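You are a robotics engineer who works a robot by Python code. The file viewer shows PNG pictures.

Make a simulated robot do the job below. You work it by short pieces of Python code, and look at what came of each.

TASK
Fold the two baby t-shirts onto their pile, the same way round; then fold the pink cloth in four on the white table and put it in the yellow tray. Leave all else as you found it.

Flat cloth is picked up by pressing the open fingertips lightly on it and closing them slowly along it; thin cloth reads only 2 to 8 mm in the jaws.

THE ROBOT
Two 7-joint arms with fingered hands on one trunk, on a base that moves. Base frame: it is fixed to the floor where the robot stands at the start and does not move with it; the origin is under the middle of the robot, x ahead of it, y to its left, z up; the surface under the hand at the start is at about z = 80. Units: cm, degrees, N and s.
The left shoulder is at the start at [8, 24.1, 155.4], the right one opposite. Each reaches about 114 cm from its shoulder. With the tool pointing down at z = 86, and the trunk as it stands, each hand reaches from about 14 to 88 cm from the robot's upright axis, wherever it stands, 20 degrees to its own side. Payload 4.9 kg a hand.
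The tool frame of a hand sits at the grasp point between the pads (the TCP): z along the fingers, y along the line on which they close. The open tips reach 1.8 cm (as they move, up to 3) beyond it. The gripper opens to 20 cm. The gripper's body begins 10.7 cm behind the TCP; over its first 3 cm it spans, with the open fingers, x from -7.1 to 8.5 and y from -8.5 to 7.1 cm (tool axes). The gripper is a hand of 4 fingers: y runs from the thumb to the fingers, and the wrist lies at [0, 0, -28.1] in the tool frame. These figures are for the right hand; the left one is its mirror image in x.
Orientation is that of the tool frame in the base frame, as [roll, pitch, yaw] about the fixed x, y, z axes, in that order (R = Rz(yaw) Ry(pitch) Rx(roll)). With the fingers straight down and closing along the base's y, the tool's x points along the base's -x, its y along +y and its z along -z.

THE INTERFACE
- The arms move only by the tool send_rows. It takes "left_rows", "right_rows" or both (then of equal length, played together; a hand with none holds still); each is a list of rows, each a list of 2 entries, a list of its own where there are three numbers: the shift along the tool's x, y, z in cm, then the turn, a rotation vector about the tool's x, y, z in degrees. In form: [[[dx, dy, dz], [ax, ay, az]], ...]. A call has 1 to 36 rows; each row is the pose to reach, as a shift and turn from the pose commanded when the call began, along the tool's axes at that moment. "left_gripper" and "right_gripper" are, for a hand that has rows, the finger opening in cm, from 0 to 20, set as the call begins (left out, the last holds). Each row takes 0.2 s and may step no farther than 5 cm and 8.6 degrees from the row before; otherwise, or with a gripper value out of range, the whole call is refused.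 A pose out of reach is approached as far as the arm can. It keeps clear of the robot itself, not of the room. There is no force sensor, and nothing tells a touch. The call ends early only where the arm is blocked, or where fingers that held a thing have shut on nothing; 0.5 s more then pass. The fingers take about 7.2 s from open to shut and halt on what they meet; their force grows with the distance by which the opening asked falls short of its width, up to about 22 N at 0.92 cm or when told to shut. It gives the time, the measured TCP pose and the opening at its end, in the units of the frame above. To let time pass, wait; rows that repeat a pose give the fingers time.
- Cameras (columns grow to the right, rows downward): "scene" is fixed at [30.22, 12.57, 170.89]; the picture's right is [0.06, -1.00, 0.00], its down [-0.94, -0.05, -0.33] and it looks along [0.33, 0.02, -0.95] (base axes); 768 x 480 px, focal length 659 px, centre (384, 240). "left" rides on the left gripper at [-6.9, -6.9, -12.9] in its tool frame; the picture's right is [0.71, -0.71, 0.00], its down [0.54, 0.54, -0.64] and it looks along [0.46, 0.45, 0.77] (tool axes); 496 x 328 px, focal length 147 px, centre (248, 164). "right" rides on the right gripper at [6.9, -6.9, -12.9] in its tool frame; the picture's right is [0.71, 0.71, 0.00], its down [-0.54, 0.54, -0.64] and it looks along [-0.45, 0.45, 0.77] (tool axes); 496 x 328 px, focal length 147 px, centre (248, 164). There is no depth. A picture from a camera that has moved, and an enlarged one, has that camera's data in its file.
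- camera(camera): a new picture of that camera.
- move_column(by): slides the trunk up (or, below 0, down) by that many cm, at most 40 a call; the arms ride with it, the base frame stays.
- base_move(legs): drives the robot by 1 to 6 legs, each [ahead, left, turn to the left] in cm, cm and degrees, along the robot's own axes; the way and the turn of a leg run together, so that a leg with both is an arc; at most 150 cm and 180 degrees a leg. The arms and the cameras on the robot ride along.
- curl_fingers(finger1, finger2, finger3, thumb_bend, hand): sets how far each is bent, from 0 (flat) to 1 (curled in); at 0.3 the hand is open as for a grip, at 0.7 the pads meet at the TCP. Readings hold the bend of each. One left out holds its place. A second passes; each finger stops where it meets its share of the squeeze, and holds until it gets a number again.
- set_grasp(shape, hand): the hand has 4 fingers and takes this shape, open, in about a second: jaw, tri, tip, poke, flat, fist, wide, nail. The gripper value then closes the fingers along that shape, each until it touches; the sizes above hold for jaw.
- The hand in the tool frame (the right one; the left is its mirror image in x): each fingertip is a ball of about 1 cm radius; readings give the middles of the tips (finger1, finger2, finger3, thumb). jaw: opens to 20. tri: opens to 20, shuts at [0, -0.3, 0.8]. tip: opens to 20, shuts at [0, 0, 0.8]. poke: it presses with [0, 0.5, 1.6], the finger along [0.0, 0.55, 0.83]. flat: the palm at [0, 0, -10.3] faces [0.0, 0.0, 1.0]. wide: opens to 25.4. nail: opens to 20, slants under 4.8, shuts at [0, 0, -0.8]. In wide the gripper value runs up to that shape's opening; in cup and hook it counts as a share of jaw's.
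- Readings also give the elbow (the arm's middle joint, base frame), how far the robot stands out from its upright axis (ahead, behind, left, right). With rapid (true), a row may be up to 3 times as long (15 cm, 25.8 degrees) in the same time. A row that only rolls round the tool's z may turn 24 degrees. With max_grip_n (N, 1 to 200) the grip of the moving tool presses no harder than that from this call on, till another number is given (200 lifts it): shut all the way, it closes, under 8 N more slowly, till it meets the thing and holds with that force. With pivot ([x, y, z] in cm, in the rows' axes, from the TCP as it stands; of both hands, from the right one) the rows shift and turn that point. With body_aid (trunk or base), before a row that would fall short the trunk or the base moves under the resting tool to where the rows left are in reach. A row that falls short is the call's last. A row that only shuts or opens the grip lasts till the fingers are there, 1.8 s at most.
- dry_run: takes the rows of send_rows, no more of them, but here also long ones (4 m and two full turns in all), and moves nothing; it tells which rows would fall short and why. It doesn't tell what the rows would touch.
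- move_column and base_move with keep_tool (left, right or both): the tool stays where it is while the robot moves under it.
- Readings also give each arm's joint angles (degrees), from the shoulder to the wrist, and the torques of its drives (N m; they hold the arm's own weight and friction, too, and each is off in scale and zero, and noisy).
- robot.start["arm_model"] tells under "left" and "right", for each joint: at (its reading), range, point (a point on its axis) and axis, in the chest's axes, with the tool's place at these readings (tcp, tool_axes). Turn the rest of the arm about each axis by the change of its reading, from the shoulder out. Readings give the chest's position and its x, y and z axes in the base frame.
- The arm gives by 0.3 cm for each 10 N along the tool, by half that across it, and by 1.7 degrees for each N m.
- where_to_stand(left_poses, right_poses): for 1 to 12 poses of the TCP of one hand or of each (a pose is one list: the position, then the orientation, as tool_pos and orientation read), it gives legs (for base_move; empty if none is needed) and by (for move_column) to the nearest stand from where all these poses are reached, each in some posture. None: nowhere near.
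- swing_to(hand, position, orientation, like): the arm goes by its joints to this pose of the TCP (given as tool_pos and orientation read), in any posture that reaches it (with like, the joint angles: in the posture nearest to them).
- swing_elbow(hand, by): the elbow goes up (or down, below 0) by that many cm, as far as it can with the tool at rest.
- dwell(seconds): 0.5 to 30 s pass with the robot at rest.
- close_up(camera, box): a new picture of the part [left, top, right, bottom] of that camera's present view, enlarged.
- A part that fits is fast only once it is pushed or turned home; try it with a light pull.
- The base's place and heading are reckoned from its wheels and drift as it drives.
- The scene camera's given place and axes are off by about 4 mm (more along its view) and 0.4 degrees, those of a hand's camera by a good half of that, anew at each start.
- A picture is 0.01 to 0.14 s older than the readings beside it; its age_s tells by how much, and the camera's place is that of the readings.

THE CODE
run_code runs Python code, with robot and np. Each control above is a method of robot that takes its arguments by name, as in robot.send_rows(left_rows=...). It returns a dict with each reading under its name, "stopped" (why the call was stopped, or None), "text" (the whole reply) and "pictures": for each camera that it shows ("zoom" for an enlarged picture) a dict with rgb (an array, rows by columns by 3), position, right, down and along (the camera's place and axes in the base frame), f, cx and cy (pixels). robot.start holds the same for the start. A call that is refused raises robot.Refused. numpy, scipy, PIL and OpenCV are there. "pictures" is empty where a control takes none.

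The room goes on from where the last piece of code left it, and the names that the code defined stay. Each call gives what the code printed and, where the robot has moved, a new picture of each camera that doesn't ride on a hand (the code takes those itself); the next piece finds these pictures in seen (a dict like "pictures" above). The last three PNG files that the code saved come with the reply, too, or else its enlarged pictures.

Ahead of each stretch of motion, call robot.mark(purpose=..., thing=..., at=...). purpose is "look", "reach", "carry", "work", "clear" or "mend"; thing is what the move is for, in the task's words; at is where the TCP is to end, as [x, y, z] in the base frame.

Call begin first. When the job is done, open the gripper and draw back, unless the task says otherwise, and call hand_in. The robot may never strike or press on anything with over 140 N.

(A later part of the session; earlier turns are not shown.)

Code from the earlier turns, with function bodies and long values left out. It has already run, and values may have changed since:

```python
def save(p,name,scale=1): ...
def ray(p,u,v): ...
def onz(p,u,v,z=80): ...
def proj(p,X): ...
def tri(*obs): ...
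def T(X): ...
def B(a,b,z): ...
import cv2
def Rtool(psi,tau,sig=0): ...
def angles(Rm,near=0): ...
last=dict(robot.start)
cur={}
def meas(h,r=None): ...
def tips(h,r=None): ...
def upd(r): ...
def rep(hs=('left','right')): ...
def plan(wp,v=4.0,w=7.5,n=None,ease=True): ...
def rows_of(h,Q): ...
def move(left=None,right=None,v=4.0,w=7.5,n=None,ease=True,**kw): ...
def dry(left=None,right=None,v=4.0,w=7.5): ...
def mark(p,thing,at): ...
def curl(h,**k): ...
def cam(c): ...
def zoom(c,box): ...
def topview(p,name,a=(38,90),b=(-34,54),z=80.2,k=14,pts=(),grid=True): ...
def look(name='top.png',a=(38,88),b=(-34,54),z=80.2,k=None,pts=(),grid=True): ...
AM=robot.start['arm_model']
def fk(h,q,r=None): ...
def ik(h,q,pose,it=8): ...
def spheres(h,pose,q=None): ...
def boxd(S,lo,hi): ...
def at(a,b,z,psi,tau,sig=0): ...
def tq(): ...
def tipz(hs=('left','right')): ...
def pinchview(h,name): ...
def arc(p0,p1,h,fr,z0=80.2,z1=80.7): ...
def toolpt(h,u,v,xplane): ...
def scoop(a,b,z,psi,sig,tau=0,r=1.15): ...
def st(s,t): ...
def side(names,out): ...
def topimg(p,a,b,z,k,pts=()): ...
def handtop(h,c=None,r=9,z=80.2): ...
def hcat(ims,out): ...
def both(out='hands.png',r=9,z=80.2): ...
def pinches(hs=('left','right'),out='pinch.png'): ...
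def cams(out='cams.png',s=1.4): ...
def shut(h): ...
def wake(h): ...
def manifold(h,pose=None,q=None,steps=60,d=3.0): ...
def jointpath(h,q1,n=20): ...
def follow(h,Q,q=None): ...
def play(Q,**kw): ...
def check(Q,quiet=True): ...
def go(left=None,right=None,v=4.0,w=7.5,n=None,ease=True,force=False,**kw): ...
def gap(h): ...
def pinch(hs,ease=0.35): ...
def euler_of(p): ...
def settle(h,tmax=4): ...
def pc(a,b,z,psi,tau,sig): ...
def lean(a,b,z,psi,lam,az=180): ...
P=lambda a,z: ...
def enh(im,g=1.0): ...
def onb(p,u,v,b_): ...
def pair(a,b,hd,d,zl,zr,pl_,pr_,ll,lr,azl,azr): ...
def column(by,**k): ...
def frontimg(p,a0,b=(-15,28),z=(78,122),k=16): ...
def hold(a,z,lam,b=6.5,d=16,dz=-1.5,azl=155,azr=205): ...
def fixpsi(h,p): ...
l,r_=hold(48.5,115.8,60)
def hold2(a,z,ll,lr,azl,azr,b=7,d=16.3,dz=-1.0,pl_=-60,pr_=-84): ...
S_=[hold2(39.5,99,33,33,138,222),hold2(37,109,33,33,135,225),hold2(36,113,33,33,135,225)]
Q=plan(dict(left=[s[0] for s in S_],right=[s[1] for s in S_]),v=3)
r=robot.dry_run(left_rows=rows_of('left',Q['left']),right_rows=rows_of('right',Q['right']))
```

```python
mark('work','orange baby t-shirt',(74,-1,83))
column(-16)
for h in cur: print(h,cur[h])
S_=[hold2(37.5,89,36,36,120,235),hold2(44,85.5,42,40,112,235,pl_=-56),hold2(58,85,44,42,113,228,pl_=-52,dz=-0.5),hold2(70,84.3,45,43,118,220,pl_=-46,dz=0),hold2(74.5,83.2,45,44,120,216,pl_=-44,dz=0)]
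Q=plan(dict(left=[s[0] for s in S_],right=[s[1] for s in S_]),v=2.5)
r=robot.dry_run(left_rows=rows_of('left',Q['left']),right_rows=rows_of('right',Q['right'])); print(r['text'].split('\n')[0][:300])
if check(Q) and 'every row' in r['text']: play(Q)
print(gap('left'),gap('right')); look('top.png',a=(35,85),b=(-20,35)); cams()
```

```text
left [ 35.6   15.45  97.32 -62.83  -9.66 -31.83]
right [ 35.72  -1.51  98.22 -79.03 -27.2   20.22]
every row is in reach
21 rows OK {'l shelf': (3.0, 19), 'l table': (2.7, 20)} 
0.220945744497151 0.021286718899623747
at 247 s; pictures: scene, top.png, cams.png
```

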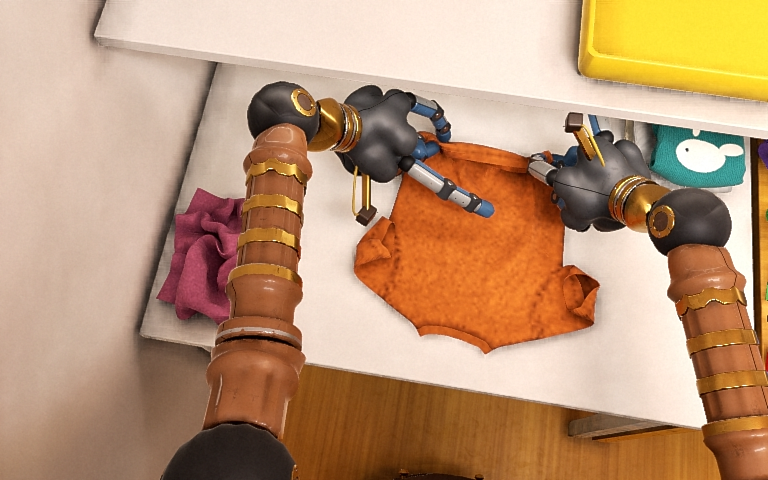

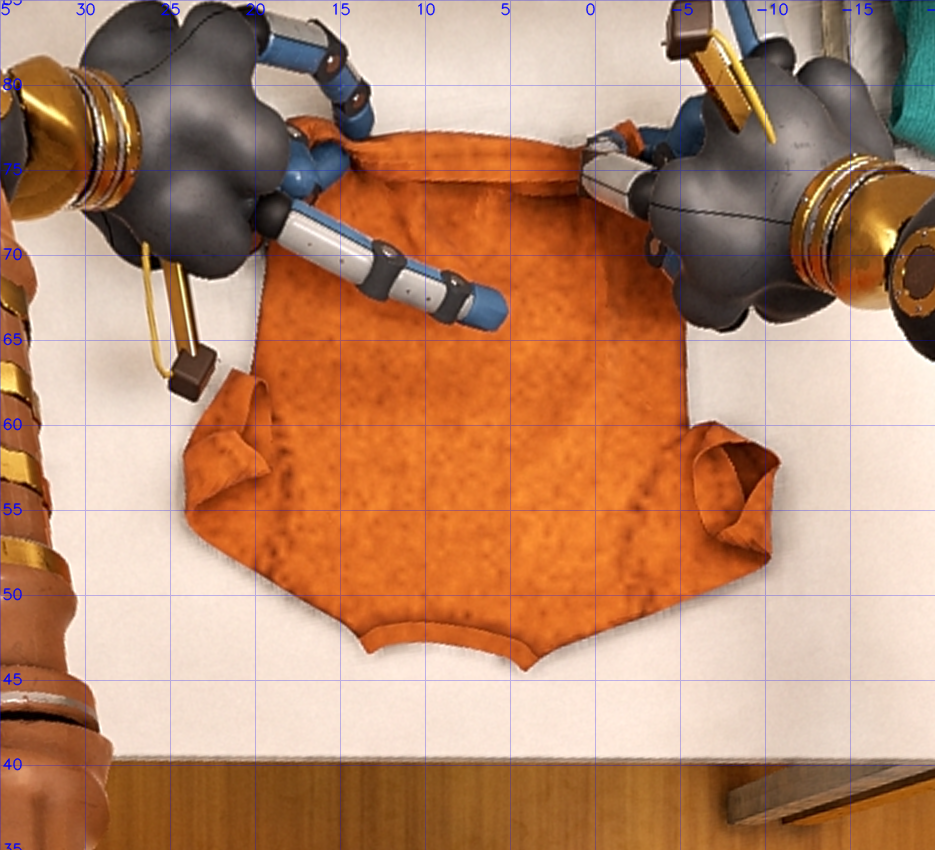

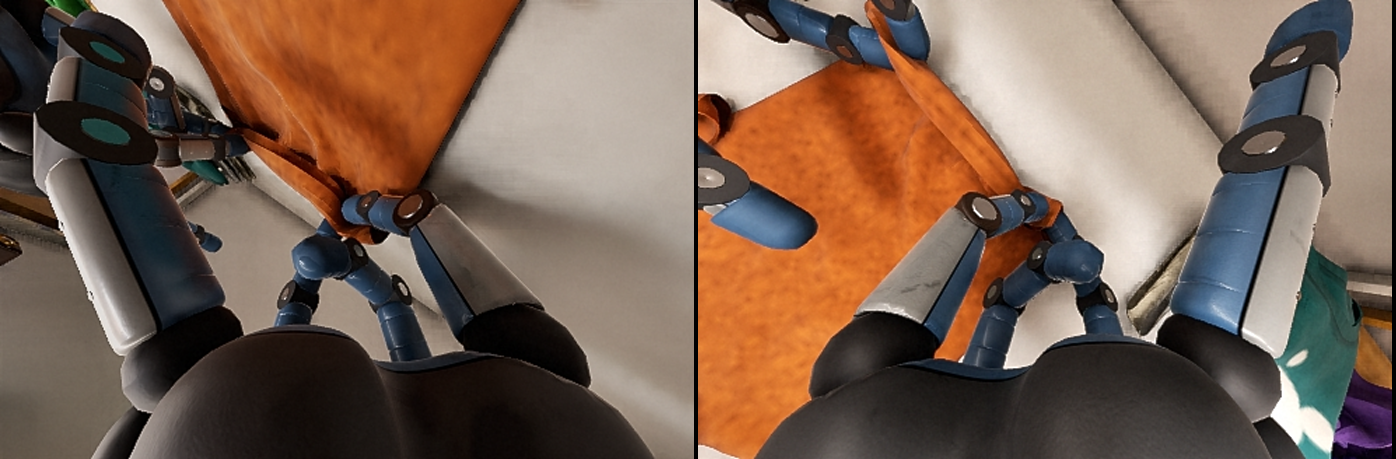

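```python
mark('clear','orange baby t-shirt',(66,-12,90))
curl('left',finger2=0.58,thumb_bend=0.64); curl('right',finger2=0.6,thumb_bend=0.6)
pinches(out='p1.png')
go(left=[cur['left']+[2.5,0,0.3,0,0,0],cur['left']+[4,1,2,0,0,0]],right=[cur['right']+[2.5,0,0.3,0,0,0],cur['right']+[3.5,-1,2,0,0,0]],v=1.5)
cams()
```

```text
6 rows BAD {'l shelf': (0.2, 5), 'l table': (2.3, 0), 'r shelf': (1.9, 5)} {'left': [1.0, 26.0, 3.0, 54.0, 44.0, -68.0, -66.0], 'right': [2.0, 9.0, -7.0, 79.0, 24.0, -49.0, 86.0]}
Traceback (most recent call last):
  File "code103", line 5, in <module>
    go(left=[cur['left']+[2.5,0,0.3,0,0,0],cur['left']+[4,1,2,0,0,0]],right=[cur['right']+[2.5,0,0.3,0,0,0],cur['right']+[3.5,-1,2,0,0,0]],v=1.5)
    ~~^^^^^^^^^^^^^^^^^^^^^^^^^^^^^^^^^^^^^^^^^^^^^^^^^^^^^^^^^^^^^^^^^^^^^^^^^^^^^^^^^^^^^^^^^^^^^^^^^^^^^^^^^^^^^^^^^^^^^^^^^^^^^^^^^^^^^^^^^^^
  File "code40", line 39, in go
    if not check(Q) and not force: raise RuntimeError('check failed')
                                   ^^^^^^^^^^^^^^^^^^^^^^^^^^^^^^^^^^
RuntimeError: check failed
at 250 s; pictures: scene, p1.png
```

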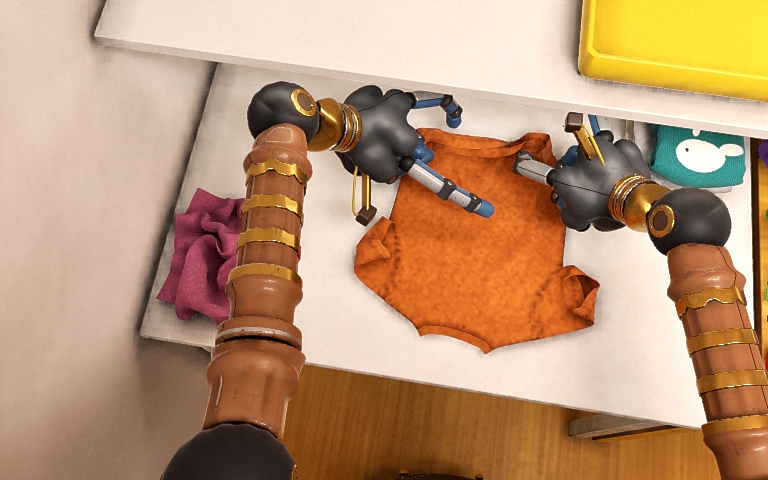

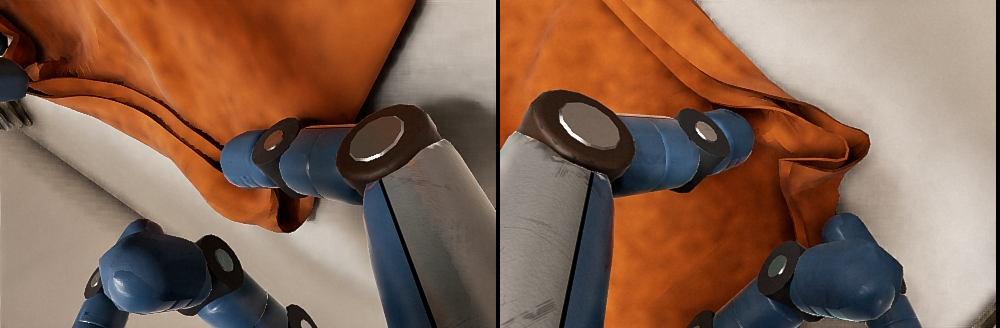

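```python
go(left=[cur['left']+[-0.5,1,3,0,0,0],lean(64,23,89,-50,38,120),lean(52,28,93,-55,25,110)],right=[cur['right']+[-0.5,0,3,0,0,0],lean(65,2,89,-70,28,205),lean(59,6,89,-55,8,190)],v=3.5)
r=upd(robot.set_grasp(shape='jaw',hand='right'))
mark('reach','orange baby t-shirt',at(58.8,7.5,80.2,-45,0))
go(right=[at(58.8,7.5,84,-48,0),at(58.8,7.5,82,-45,0)],v=0.8,right_gripper=15); print(last['right_width'],last['right_fingertips'])
look('top.png',a=(35,85),b=(-20,35),pts=tips('right'))
```

```text
11 rows BAD {'l shelf': (0.2, 2)} {'left': [9.0, -0.0, 4.0, 108.0, 26.0, -105.0, -67.0], 'right': [-11.0, 10.0, -19.0, 94.0, -0.0, -96.0, 90.0]}
Traceback (most recent call last):
  File "code104", line 2, in <module>
    go(left=[cur['left']+[-0.5,1,3,0,0,0],lean(64,23,89,-50,38,120),lean(52,28,93,-55,25,110)],right=[cur['right']+[-0.5,0,3,0,0,0],lean(65,2,89,-70,28,205),lean(59,6,89,-55,8,190)],v=3.5)
    ~~^^^^^^^^^^^^^^^^^^^^^^^^^^^^^^^^^^^^^^^^^^^^^^^^^^^^^^^^^^^^^^^^^^^^^^^^^^^^^^^^^^^^^^^^^^^^^^^^^^^^^^^^^^^^^^^^^^^^^^^^^^^^^^^^^^^^^^^^^^^^^^^^^^^^^^^^^^^^^^^^^^^^^^^^^^^^^^^^^^^^^^
  File "code40", line 39, in go
    if not check(Q) and not force: raise RuntimeError('check failed')
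                                   ^^^^^^^^^^^^^^^^^^^^^^^^^^^^^^^^^^
RuntimeError: check failed
at 250 s; pictures: none, as the robot has not moved
```

```python
go(left=[cur['left']+[-2.5,1,1.8,0,0,0],lean(62,23,87.5,-50,40,125),lean(52,28,93,-55,25,110)],right=[cur['right']+[-1.5,0,2.5,0,0,0],lean(65,2,88,-70,30,205),lean(59,6,89,-55,8,190)],v=3.5)
r=upd(robot.set_grasp(shape='jaw',hand='right'))
mark('reach','orange baby t-shirt',at(58.8,7.5,80.2,-45,0))
go(right=[at(58.8,7.5,85,-48,0),at(58.8,7.5,82.5,-45,0)],v=0.8,right_gripper=15); print(last['right_width'],last['right_fingertips'])
look('top.png',a=(35,85),b=(-20,35),pts=tips('right'))
```

```text
11 rows OK {'l shelf': (2.3, 1), 'l table': (2.9, 0)} 
10 rows OK {'r shelf': (2.3, 6), 'r table': (2.2, 9)} 
14.66 [[8.36, -0.01, 0.81], [0.0, 8.4, 0.73], [-8.46, -0.05, 0.93], [-0.05, -8.54, 0.84]]
at 257 s; pictures: scene, top.png
```

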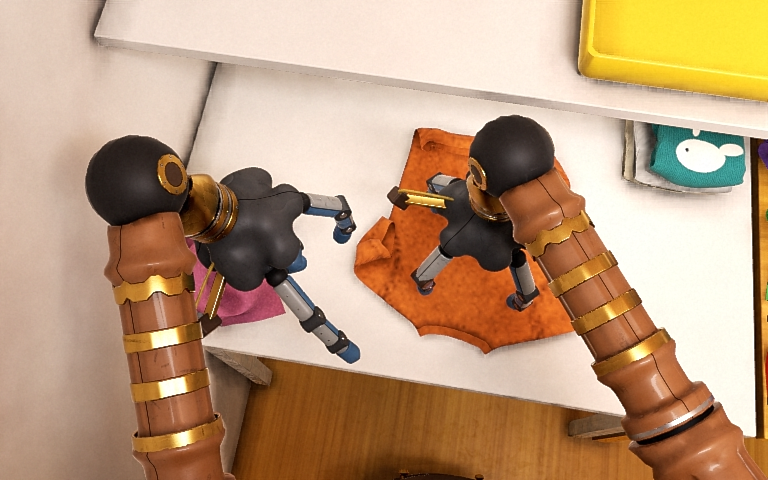

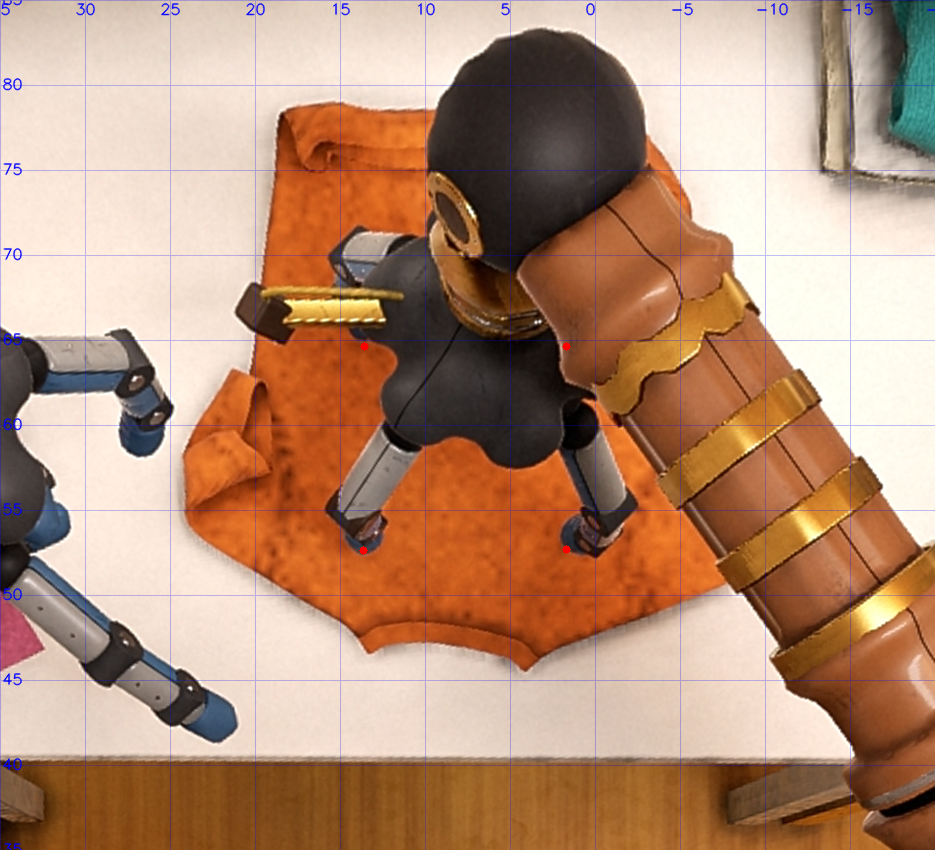

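```python
move(right=[at(58.8,7.5,80.15,-45,0)],v=0.7); print(meas('right')-cur['right'],tips('right')[:,2]-1)
mark('work','orange baby t-shirt',at(58.3,5,80.15,140,0))
z=80.15 if (meas('right')-cur['right'])[2]>0.05 else 80.08
go(right=[at(59.3,7.3,z,-15,0),at(59.4,6.5,z,45,0)],w=6); print(meas('right')-cur['right'])
```

```text
[-0.03  0.13  0.11 -0.1   0.1  -0.  ] [80.24 80.33 80.25 80.22]
18 rows OK {'r shelf': (1.8, 17), 'r table': (0.0, 0)} 
[-0.03  0.14  0.09 -0.1   0.   -0.3 ]
at 263 s; pictures: scene
```

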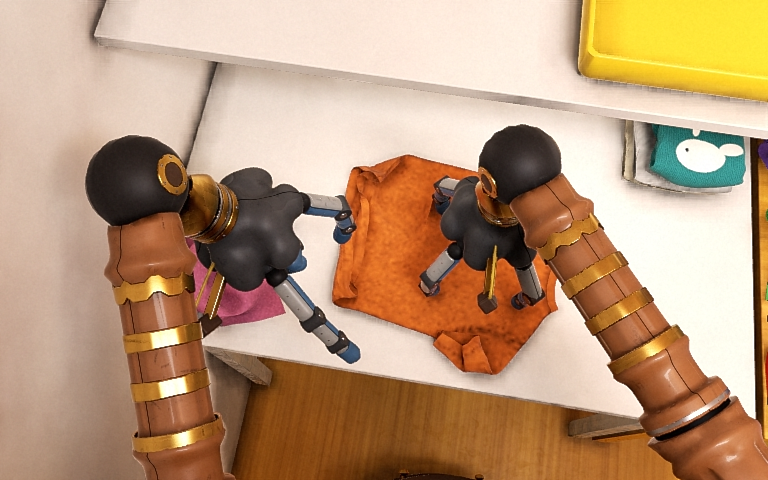

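```python
go(right=[at(59.4,5.7,z,105,0),at(58.4,5,z,140,0)],w=6)
look('top.png',a=(32,80),b=(-20,35),pts=tips('right'))
```

```text
18 rows OK {'r shelf': (1.8, 10), 'r table': (0.0, 0)}
at 267 s; pictures: scene, top.png
```

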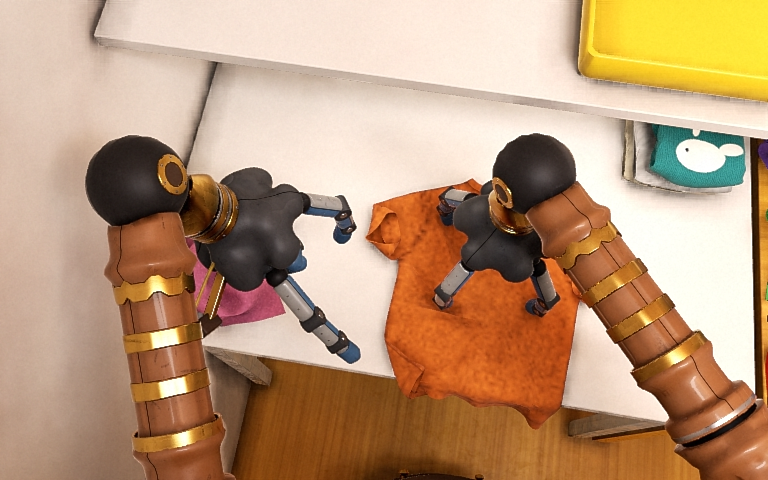

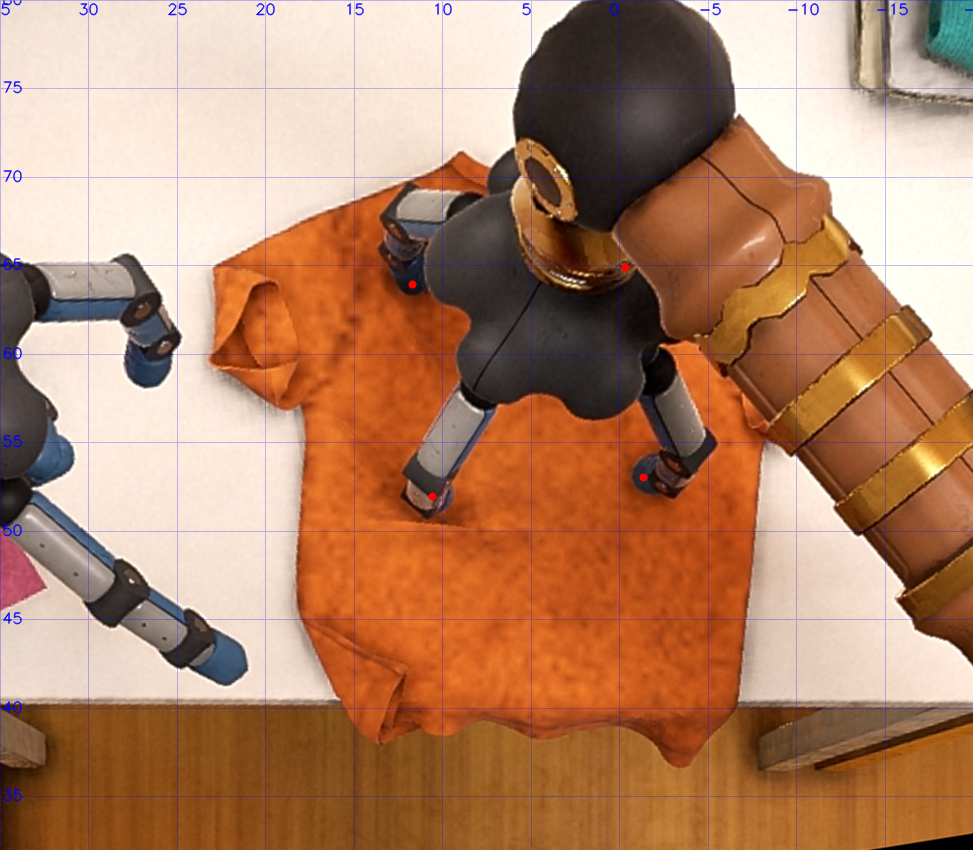

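```python
mark('reach','orange baby t-shirt',at(61.5,19,82,135,20))
go(right=[at(58,5,86,140,0),at(56,3,90,138,14)],right_gripper=5)
r=upd(robot.set_grasp(shape='tip',hand='right')) if False else None
ps=look('top.png',a=(32,76),b=(-16,28)); pr=cam('right'); pl=cam('left'); cams(s=1.6)
```

```text
6 rows OK {'r shelf': (2.7, 0), 'r table': (1.2, 0)}
at 269 s; pictures: scene, top.png, cams.png
```

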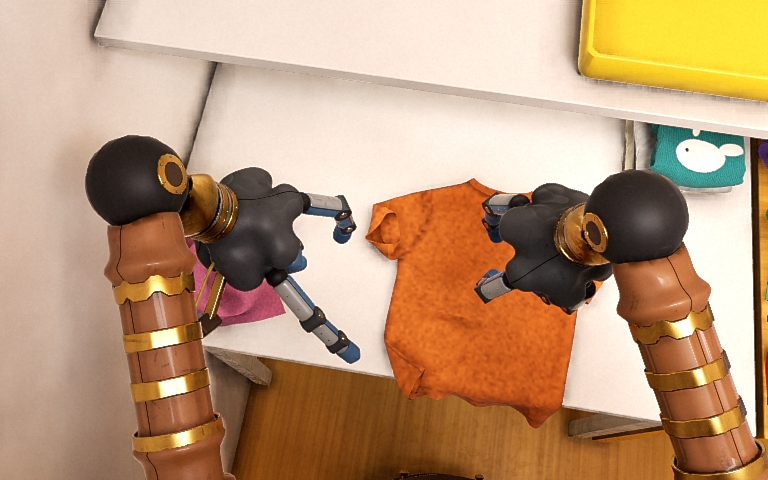

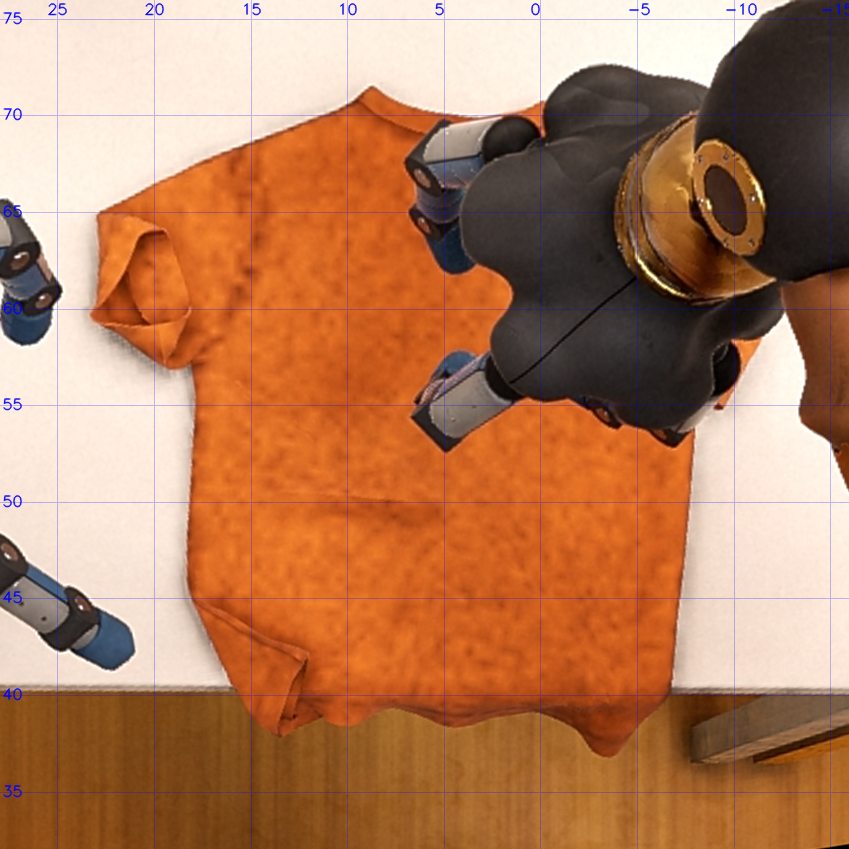

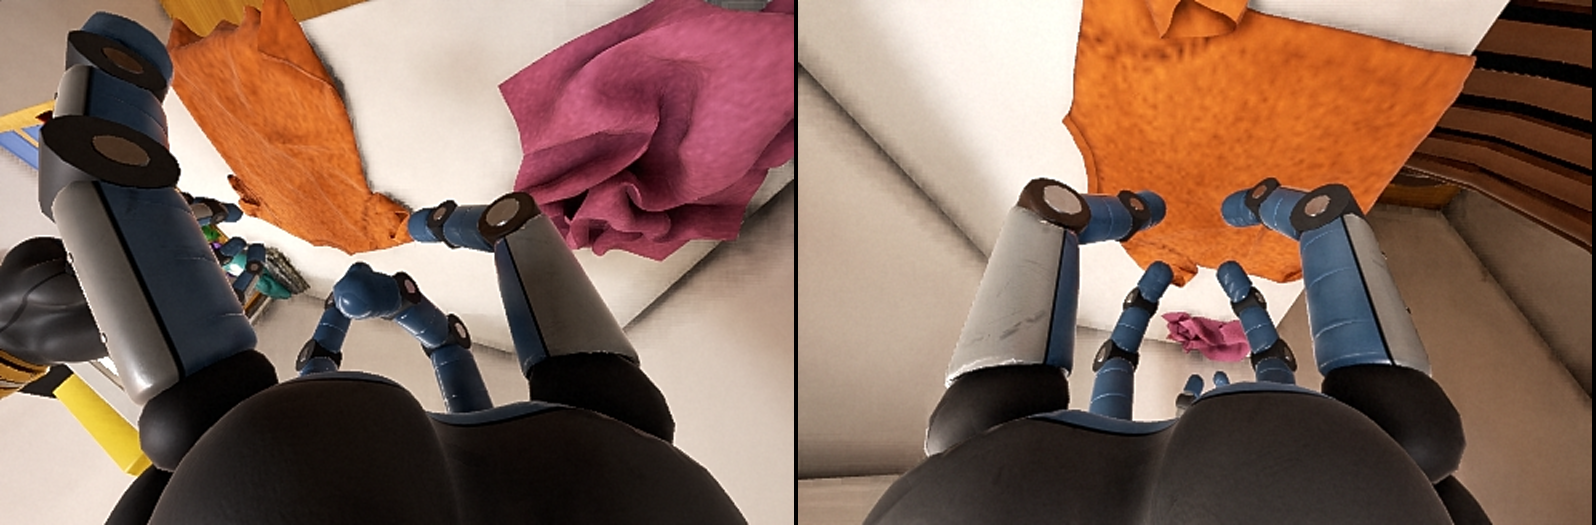

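```python
p1=zoom('left',[140,0,230,70]); p2=zoom('scene',[370,335,450,415]); p3=zoom('left',[205,105,285,170]); p4=zoom('scene',[355,190,435,270])
f=lambda p,s:cv2.resize(enh(p['rgb']),None,fx=s,fy=s,interpolation=cv2.INTER_CUBIC)
hcat([f(p1,1.4),f(p2,1)],'z1.png'); hcat([f(p3,1.4),f(p4,1)],'z2.png'); print(T(p1['position']))
```

```text
[ 40.73  34.76 103.26]
at 269 s; pictures: z1.png, z2.png
```

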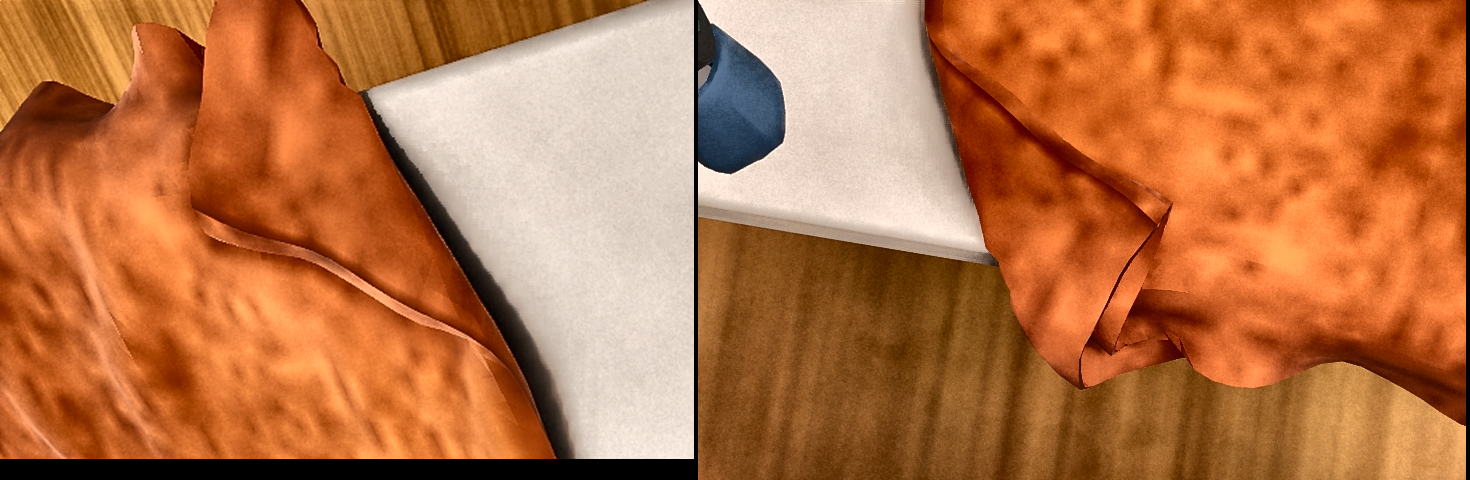

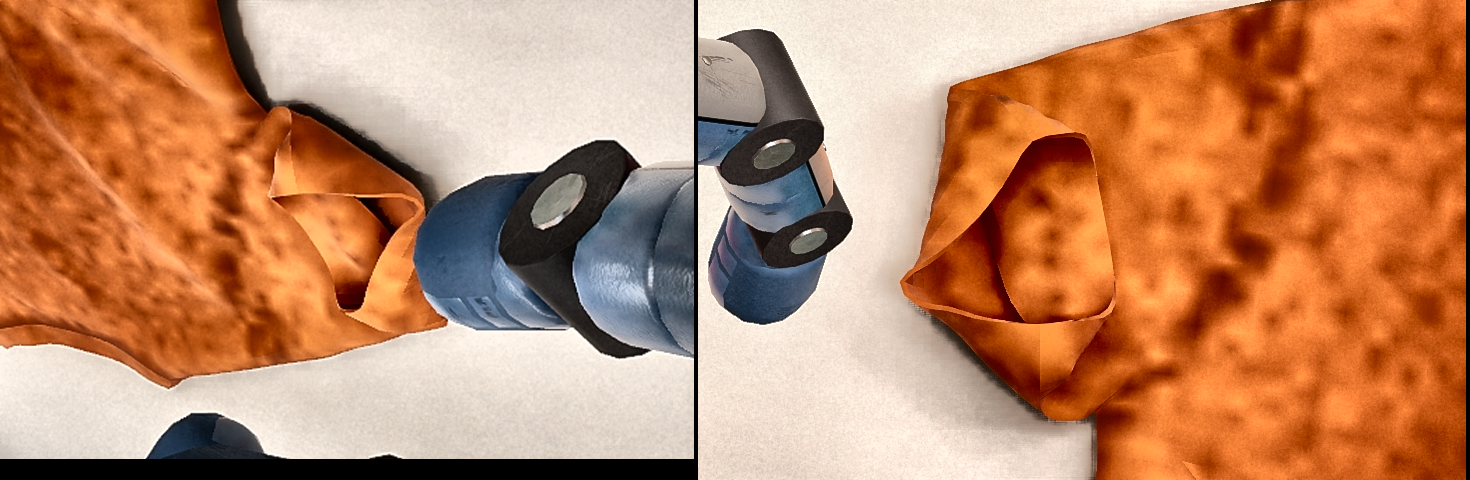

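```python
import inspect
print(cur)
rep()
```

```text
{'left': array([ 51.88,  28.32,  93.73, -53.53,   6.88, -24.09]), 'right': array([ 55.87,   2.86,  91.78, 138.  ,  14.  ,   0.  ])}
left pose [ 52.01  28.29  93.56 -53.66   7.13 -24.23] err [ 0.12 -0.03 -0.17] w 12.68 bend [0.07, 0.57, 1.0, 0.65]
   wrist [ 48.04  39.58 118.99] elbow [  9.31  26.07 110.8 ] q [7.3, -0.1, 6.0, 107.5, 26.2, -105.4, -66.9]
right pose [ 55.93   2.91  91.68 138.    13.7    0.  ] err [ 0.06  0.05 -0.1 ] w 5.35 bend [0.59, 0.59, 0.59, 0.59]
   wrist [ 51.48  -2.04 118.98] elbow [ 15.36 -21.56 110.89] q [19.5, 1.8, -41.9, 105.8, 5.7, -94.0, -108.5]
t 268.5 stopped None
at 269 s; pictures: none, as the robot has not moved
```

```python
ps=cam('scene'); save(ps,'scene.png') if False else None
from PIL import Image
Image.fromarray(ps['rgb']).resize((1536,960),Image.LANCZOS).save('scene.png')
p=look('top.png',a=(32,80),b=(-20,32))
pl=cam('left'); pr=cam('right')
Image.fromarray(np.hstack([pl['rgb'],pr['rgb']])).resize((1984,656),Image.LANCZOS).save('hands.png')
```

```text
at 269 s; pictures: scene.png, top.png, hands.png
```

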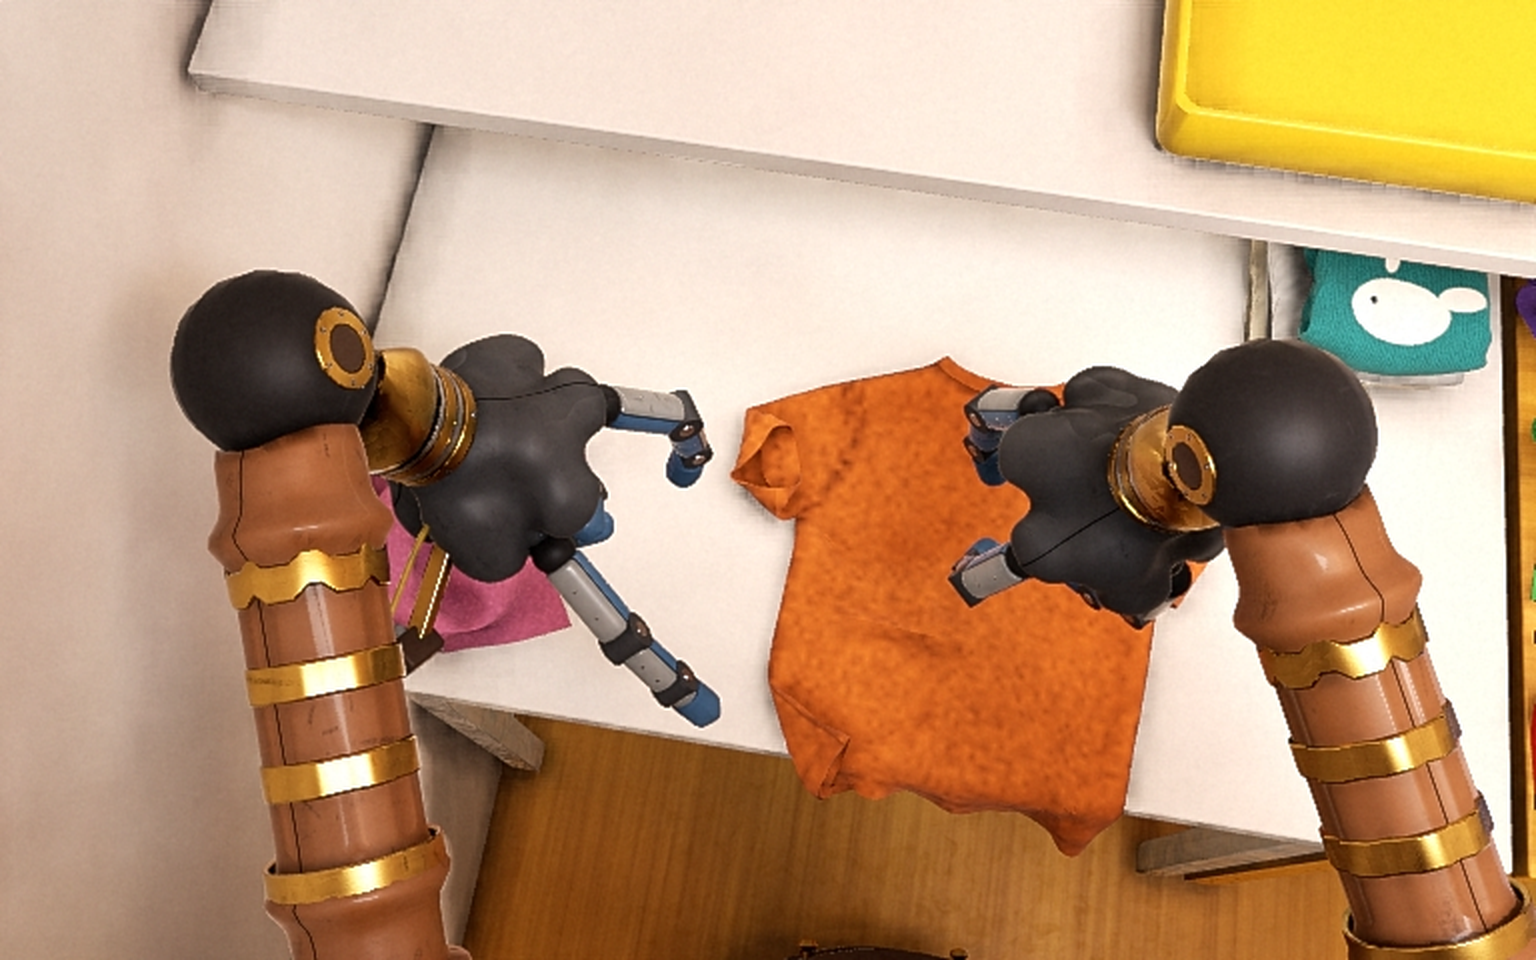

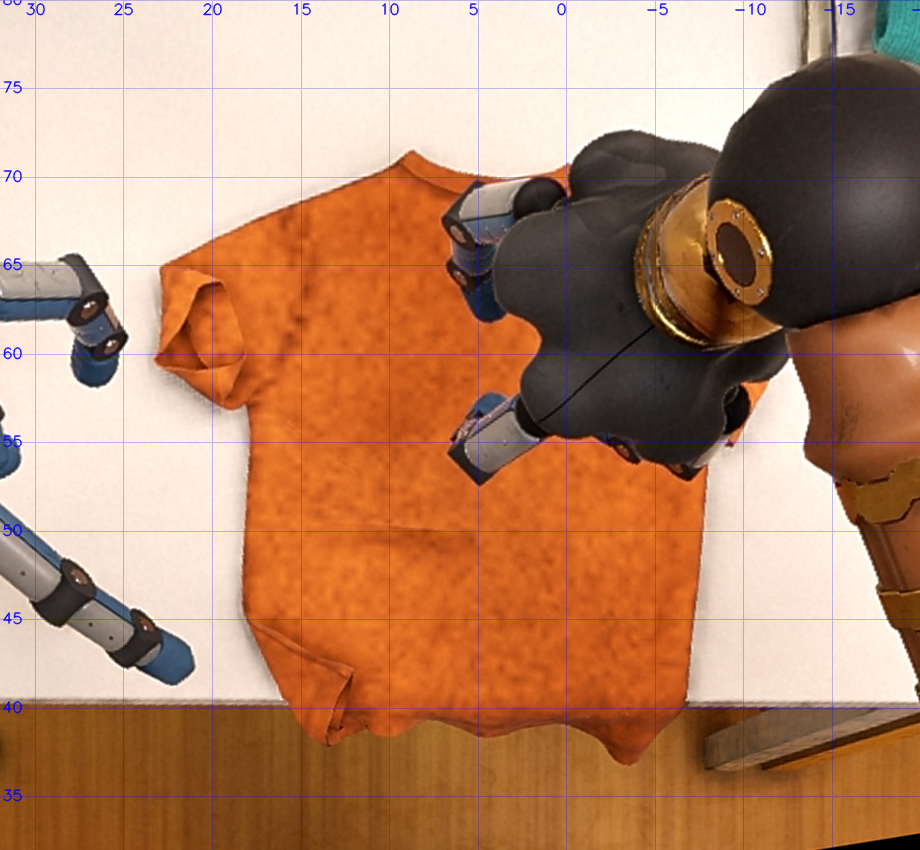

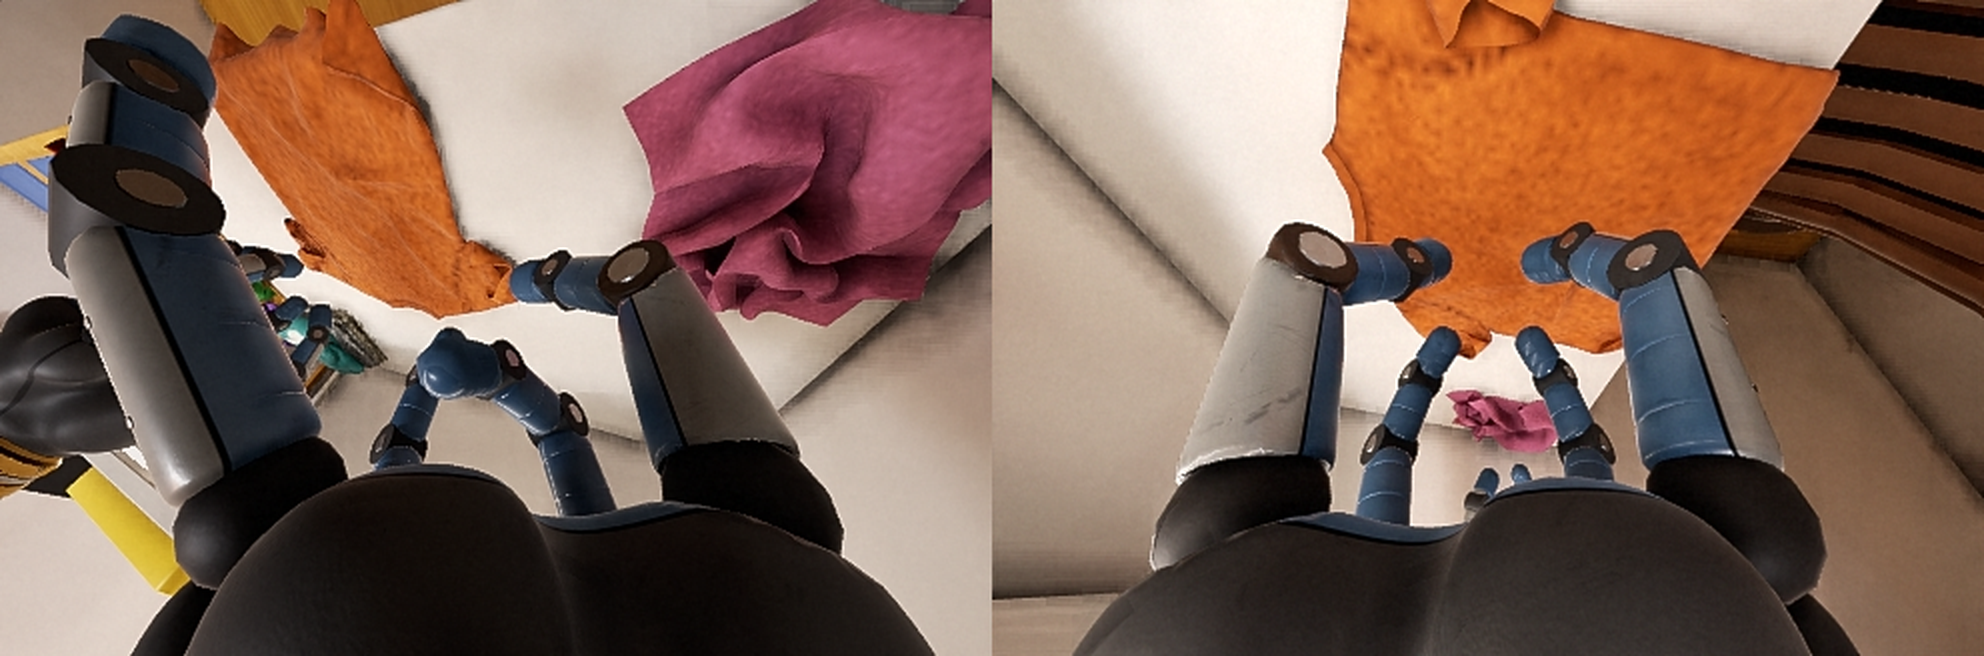

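```python
def zbox(c,P,half):
    p=cam(c); u=proj(p,B(*P)); W,H=(768,480) if c=='scene' else (496,328)
    hw,hh=half; x0=int(np.clip(u[0]-hw,0,W-2*hw)); y0=int(np.clip(u[1]-hh,0,H-2*hh))
    return zoom(c,[x0,y0,x0+2*hw,y0+2*hh])
p1=zbox('left',(41,13,80.5),(42,30)); p2=zbox('scene',(41,13,80.5),(64,44))
p3=zbox('left',(61,20,81),(42,28)); p4=zbox('scene',(61,20,81),(64,42)); p5=zbox('right',(61,20,81),(42,28))
print([q['rgb'].shape for q in (p1,p2,p3,p4,p5)])
hcat([enh(p1['rgb']),enh(p2['rgb'])],'dog.png'); hcat([enh(p3['rgb']),enh(p4['rgb']),enh(p5['rgb'])],'cuff.png')
```

```text
[(328, 496, 3), (480, 768, 3), (328, 496, 3), (480, 768, 3), (328, 496, 3)]
at 269 s; pictures: dog.png, cuff.png
```

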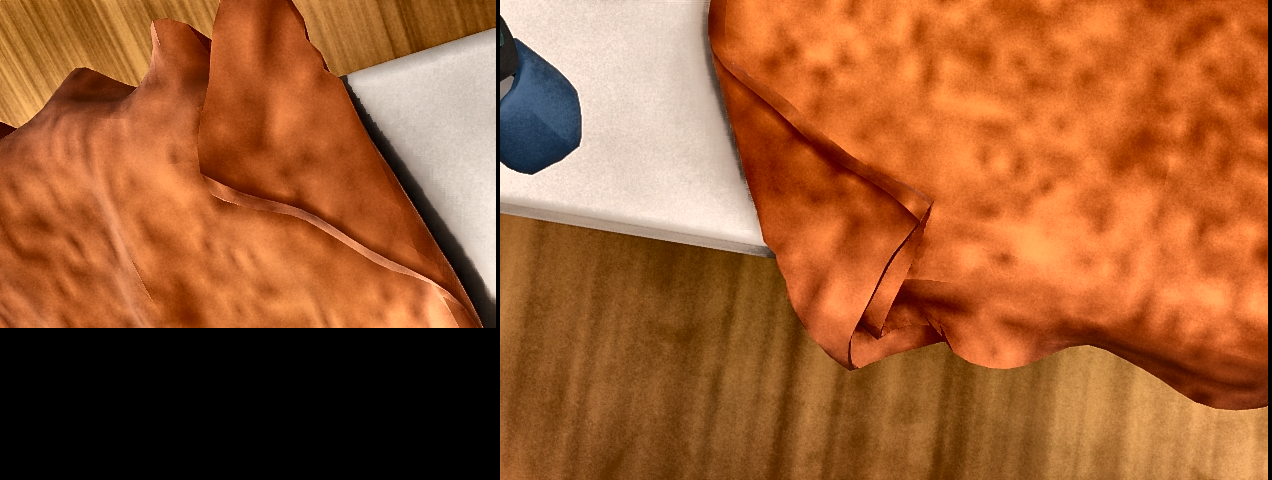

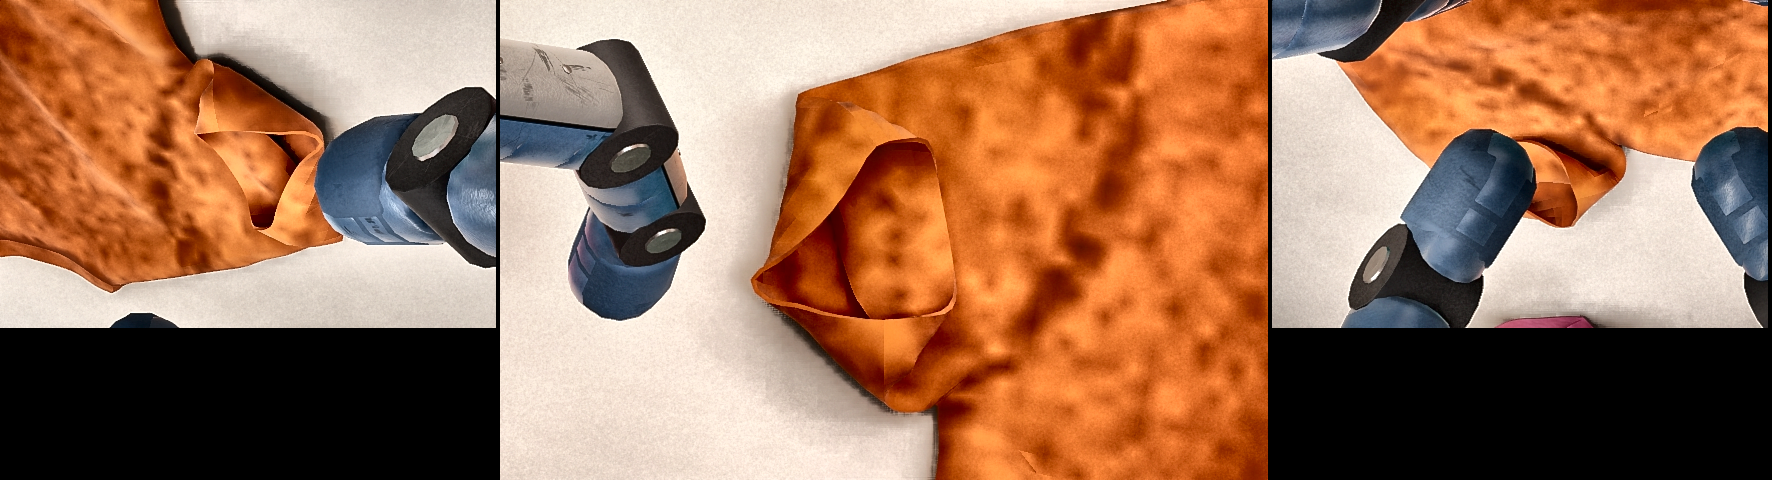

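```python
def t3(*o):
    X,e=tri(*o); return T(X).round(1),[x.tolist() for x in e]
print('dog corner',t3((p1,201,175),(p2,923-500,218)), t3((p1,213,195),(p2,932-500,203)))
print('dog start',t3((p1,445,290),(p2,720-500,60)))
print('cuff far rim',t3((p3,262,228),(p4,915-500,141),(p5,1563-1272,226)))
print('cuff inner near rim',t3((p3,196,132),(p4,953-500,308)))
print('cuff outer rim',t3((p3,322,143),(p4,754-500,283)))
print('cuff shoulder fold',t3((p3,342,240),(p4,799-500,94)))
print('armpit',t3((p3,203,60),(p4,897-500,410)))
```

```text
dog corner (array([41.4, 12.3, 82.1]), [[1.4, 4.8], [-1.1, 4.0]]) (array([41.9, 12.2, 81.9]), [[1.4, 4.7], [-1.0, 4.0]])
dog start (array([44.8, 17.9, 81. ]), [[-0.2, -0.1], [-0.1, 0.0]])
cuff far rim (array([60.9, 20.6, 83.8]), [[-27.3, -10.5], [-47.6, 63.0], [-52.7, 1.1]])
cuff inner near rim (array([59.5, 18.1, 81.1]), [[0.6, 1.1], [0.6, 1.9]])
cuff outer rim (array([59.4, 23.2, 81.1]), [[-0.6, -0.7], [-0.7, -1.0]])
cuff shoulder fold (array([64.8, 23. , 80.5]), [[0.2, 0.4], [0.3, 0.7]])
armpit (array([56.7, 19.1, 80.6]), [[1.5, 2.9], [1.2, 4.3]])
at 269 s; pictures: none, as the robot has not moved
```

```python
print(last['left_fingertips'],last['right_fingertips'])
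print(np.array(AM['right']['range']).round(0).tolist())
sv=[list(x) for x in last['right_fingertips']]
L=np.array(last['left_fingertips'])
def fake(h,f1,f3):
    s=1 if h=='right' else -1
    flat=np.abs(L[0,0]),0,L[0,2]; tuck=-np.abs(L[2,0]) if L[2,0]<0 else np.abs(L[2,0]),0,L[2,2]
    a=flat if f1==0 else tuck; b=flat if f3==0 else tuck
    last[h+'_fingertips']=[[s*a[0],0,a[2]],[0,3.4,1.2],[-s*b[0],0,b[2]],[0,-3.4,1.2]]
for psi,f1,f3 in((200,1,0),(20,0,1)):
  fake('right',f1,f3)
  for l0 in (12,18):
    print('psi',psi,'lean',l0)
    wr=[lean(60,12,89,(138+psi)/2,14,160),lean(61.6,19,85,psi,l0+3,125),lean(61.6,19,81.1,psi,l0,110),lean(61.3,17.5,85.5,psi,14,160),lean(61,12.5,87.3,psi-5,22,225),lean(61.3,7.5,84.5,psi-10,48,258)]
    wl=[lean(48,36,96,-40,28,110)]*len(wr)
    check(plan({'right':wr,'left':wl}),quiet=False)
last['right_fingertips']=sv
```

```text
[[-13.87, 0.04, -0.98], [-0.09, 4.16, 0.79], [-2.59, 0.04, -5.76], [0.0, -2.11, 0.47]] [[3.71, -0.01, 0.86], [-0.05, 3.7, 0.79], [-3.68, -0.05, 0.8], [-0.04, -3.65, 0.89]]
[[-107.0, 107.0], [-66.0, 124.0], [-147.0, 147.0], [2.0, 147.0], [-164.0, 164.0], [-115.0, 115.0], [-172.0, 172.0]]
psi 200 lean 12
22 rows BAD {'l shelf': (10.3, 0), 'l wall': (-0.6, 21), 'l table': (14.7, 0), 'l ik': (-0.0, 21), 'l lim': (1.1, 21), 'r shelf': (2.1, 11), 'r wall': (19.5, 10), 'r table': (-0.4, 11), 'r ik': (-0.0, 21), 'r lim': (0.0, 19), 'arms': (6.6, 10)} {'right': [62.0, 26.0, -98.0, 82.0, 67.0, -47.0, -172.0], 'left': [14.0, 1.0, 13.0, 110.0, 30.0, -114.0, -61.0]}
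psi 200 lean 18
22 rows BAD {'l shelf': (10.3, 0), 'l wall': (-0.6, 21), 'l table': (14.7, 0), 'l ik': (-0.0, 21), 'l lim': (1.1, 21), 'r shelf': (3.1, 11), 'r wall': (19.7, 11), 'r table': (-1.0, 11), 'r ik': (-0.0, 21), 'r lim': (0.0, 19), 'arms': (5.7, 10)} {'right': [62.0, 26.0, -98.0, 82.0, 67.0, -47.0, -172.0], 'left': [14.0, 1.0, 13.0, 110.0, 30.0, -114.0, -61.0]}
psi 20 lean 12
28 rows BAD {'l shelf': (10.2, 0), 'l wall': (-0.6, 27), 'l table': (14.6, 0), 'l ik': (-0.0, 27), 'l lim': (1.1, 27), 'r shelf': (1.8, 17), 'r wall': (19.4, 17), 'r table': (-1.0, 17), 'r ik': (-0.0, 27), 'r lim': (19.2, 11), 'arms': (4.8, 16)} {'right': [9.0, 3.0, -15.0, 83.0, 47.0, -69.0, -8.0], 'left': [14.0, 1.0, 13.0, 110.0, 30.0, -114.0, -61.0]}
psi 20 lean 18
28 rows BAD {'l shelf': (10.2, 0), 'l wall': (-0.6, 27), 'l table': (14.6, 0), 'l ik': (-0.0, 27), 'l lim': (1.1, 27), 'r shelf': (3.0, 17), 'r wall': (19.6, 17), 'r table': (-1.0, 17), 'r ik': (-0.0, 27), 'r lim': (19.6, 10), 'arms': (4.6, 16)} {'right': [8.0, 3.0, -15.0, 83.0, 47.0, -69.0, -8.0], 'left': [14.0, 1.0, 13.0, 110.0, 30.0, -114.0, -61.0]}
at 269 s; pictures: none, as the robot has not moved
```

```python
fake('right',1,0)
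for psi in (160,):
    wr=[lean(59.5,12,89,150,17,235),lean(62,18.6,85,psi,20,250),lean(62.35,19.05,81.1,psi,20,250),lean(62.1,17.8,85.2,psi,24,250),lean(61.8,12.8,87,psi+3,38,255),lean(61.8,7.5,84.5,psi+6,58,260),lean(61.8,4,84.5,psi+6,60,260)]
    check(plan({'right':wr}),quiet=False)
last['right_fingertips']=sv
```

```text
15 rows BAD {'r shelf': (2.4, 5), 'r wall': (20.9, 6), 'r table': (2.7, 14), 'r ik': (-1.7, 13), 'r lim': (0.0, 12), 'arms': (4.8, 6)} {'right': [68.0, 19.0, -90.0, 74.0, 84.0, -55.0, -172.0]}
at 269 s; pictures: none, as the robot has not moved
```

```python
fake('right',1,0)
for psi,le,az in ((160,45,250),(160,50,245),(155,55,245),(155,50,240)):
    wr=[lean(59.5,12,89,150,17,235),lean(62,18.6,85,160,20,250),lean(62.35,19.05,81.1,160,20,250),lean(62.1,17.8,85.2,160,24,250),lean(61.8,12.8,87,psi,34,az),lean(61.8,7.5,84.5,psi,le,az),lean(61.8,4,84.5,psi,le,az)]
    check(plan({'right':wr}),quiet=False)
fake('right',0,1)
psi=-20
wr=[lean(59,11,90,60,17,205),lean(62,18.6,85,psi,20,250),lean(62.35,19.05,81.1,psi,20,250),lean(62.1,17.8,85.2,psi,24,250),lean(61.8,12.8,87,psi+3,38,255),lean(61.8,7.5,84.5,psi+6,58,260),lean(61.8,4,84.5,psi+6,60,260)]
check(plan({'right':wr}),quiet=False)
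last['right_fingertips']=sv
```

```text
13 rows OK {'r shelf': (2.4, 5), 'r wall': (21.0, 5), 'r table': (5.3, 6), 'r ik': (-0.0, 12), 'r lim': (12.4, 12), 'arms': (5.0, 6)} {'right': [33.0, -0.0, -37.0, 88.0, 42.0, -68.0, -160.0]}
14 rows OK {'r shelf': (2.4, 5), 'r wall': (20.9, 6), 'r table': (4.6, 6), 'r ik': (-0.0, 13), 'r lim': (5.0, 13), 'arms': (4.8, 6)} {'right': [34.0, -4.0, -35.0, 88.0, 45.0, -63.0, -167.0]}
14 rows OK {'r shelf': (2.3, 5), 'r wall': (21.0, 5), 'r table': (4.4, 12), 'r ik': (-0.0, 13), 'r lim': (3.6, 13), 'arms': (4.9, 5)} {'right': [33.0, -4.0, -32.0, 86.0, 52.0, -61.0, -168.0]}
14 rows OK {'r shelf': (2.4, 5), 'r wall': (20.9, 6), 'r table': (5.0, 6), 'r ik': (-0.0, 13), 'r lim': (9.1, 13), 'arms': (4.9, 6)} {'right': [32.0, -6.0, -33.0, 90.0, 42.0, -59.0, -163.0]}
32 rows BAD {'r shelf': (2.5, 23), 'r wall': (20.8, 23), 'r table': (4.1, 31), 'r ik': (-0.0, 31), 'r lim': (21.3, 0), 'arms': (-0.5, 16)} {'right': [13.0, 4.0, -12.0, 74.0, 63.0, -72.0, 1.0]}
at 269 s; pictures: none, as the robot has not moved
```

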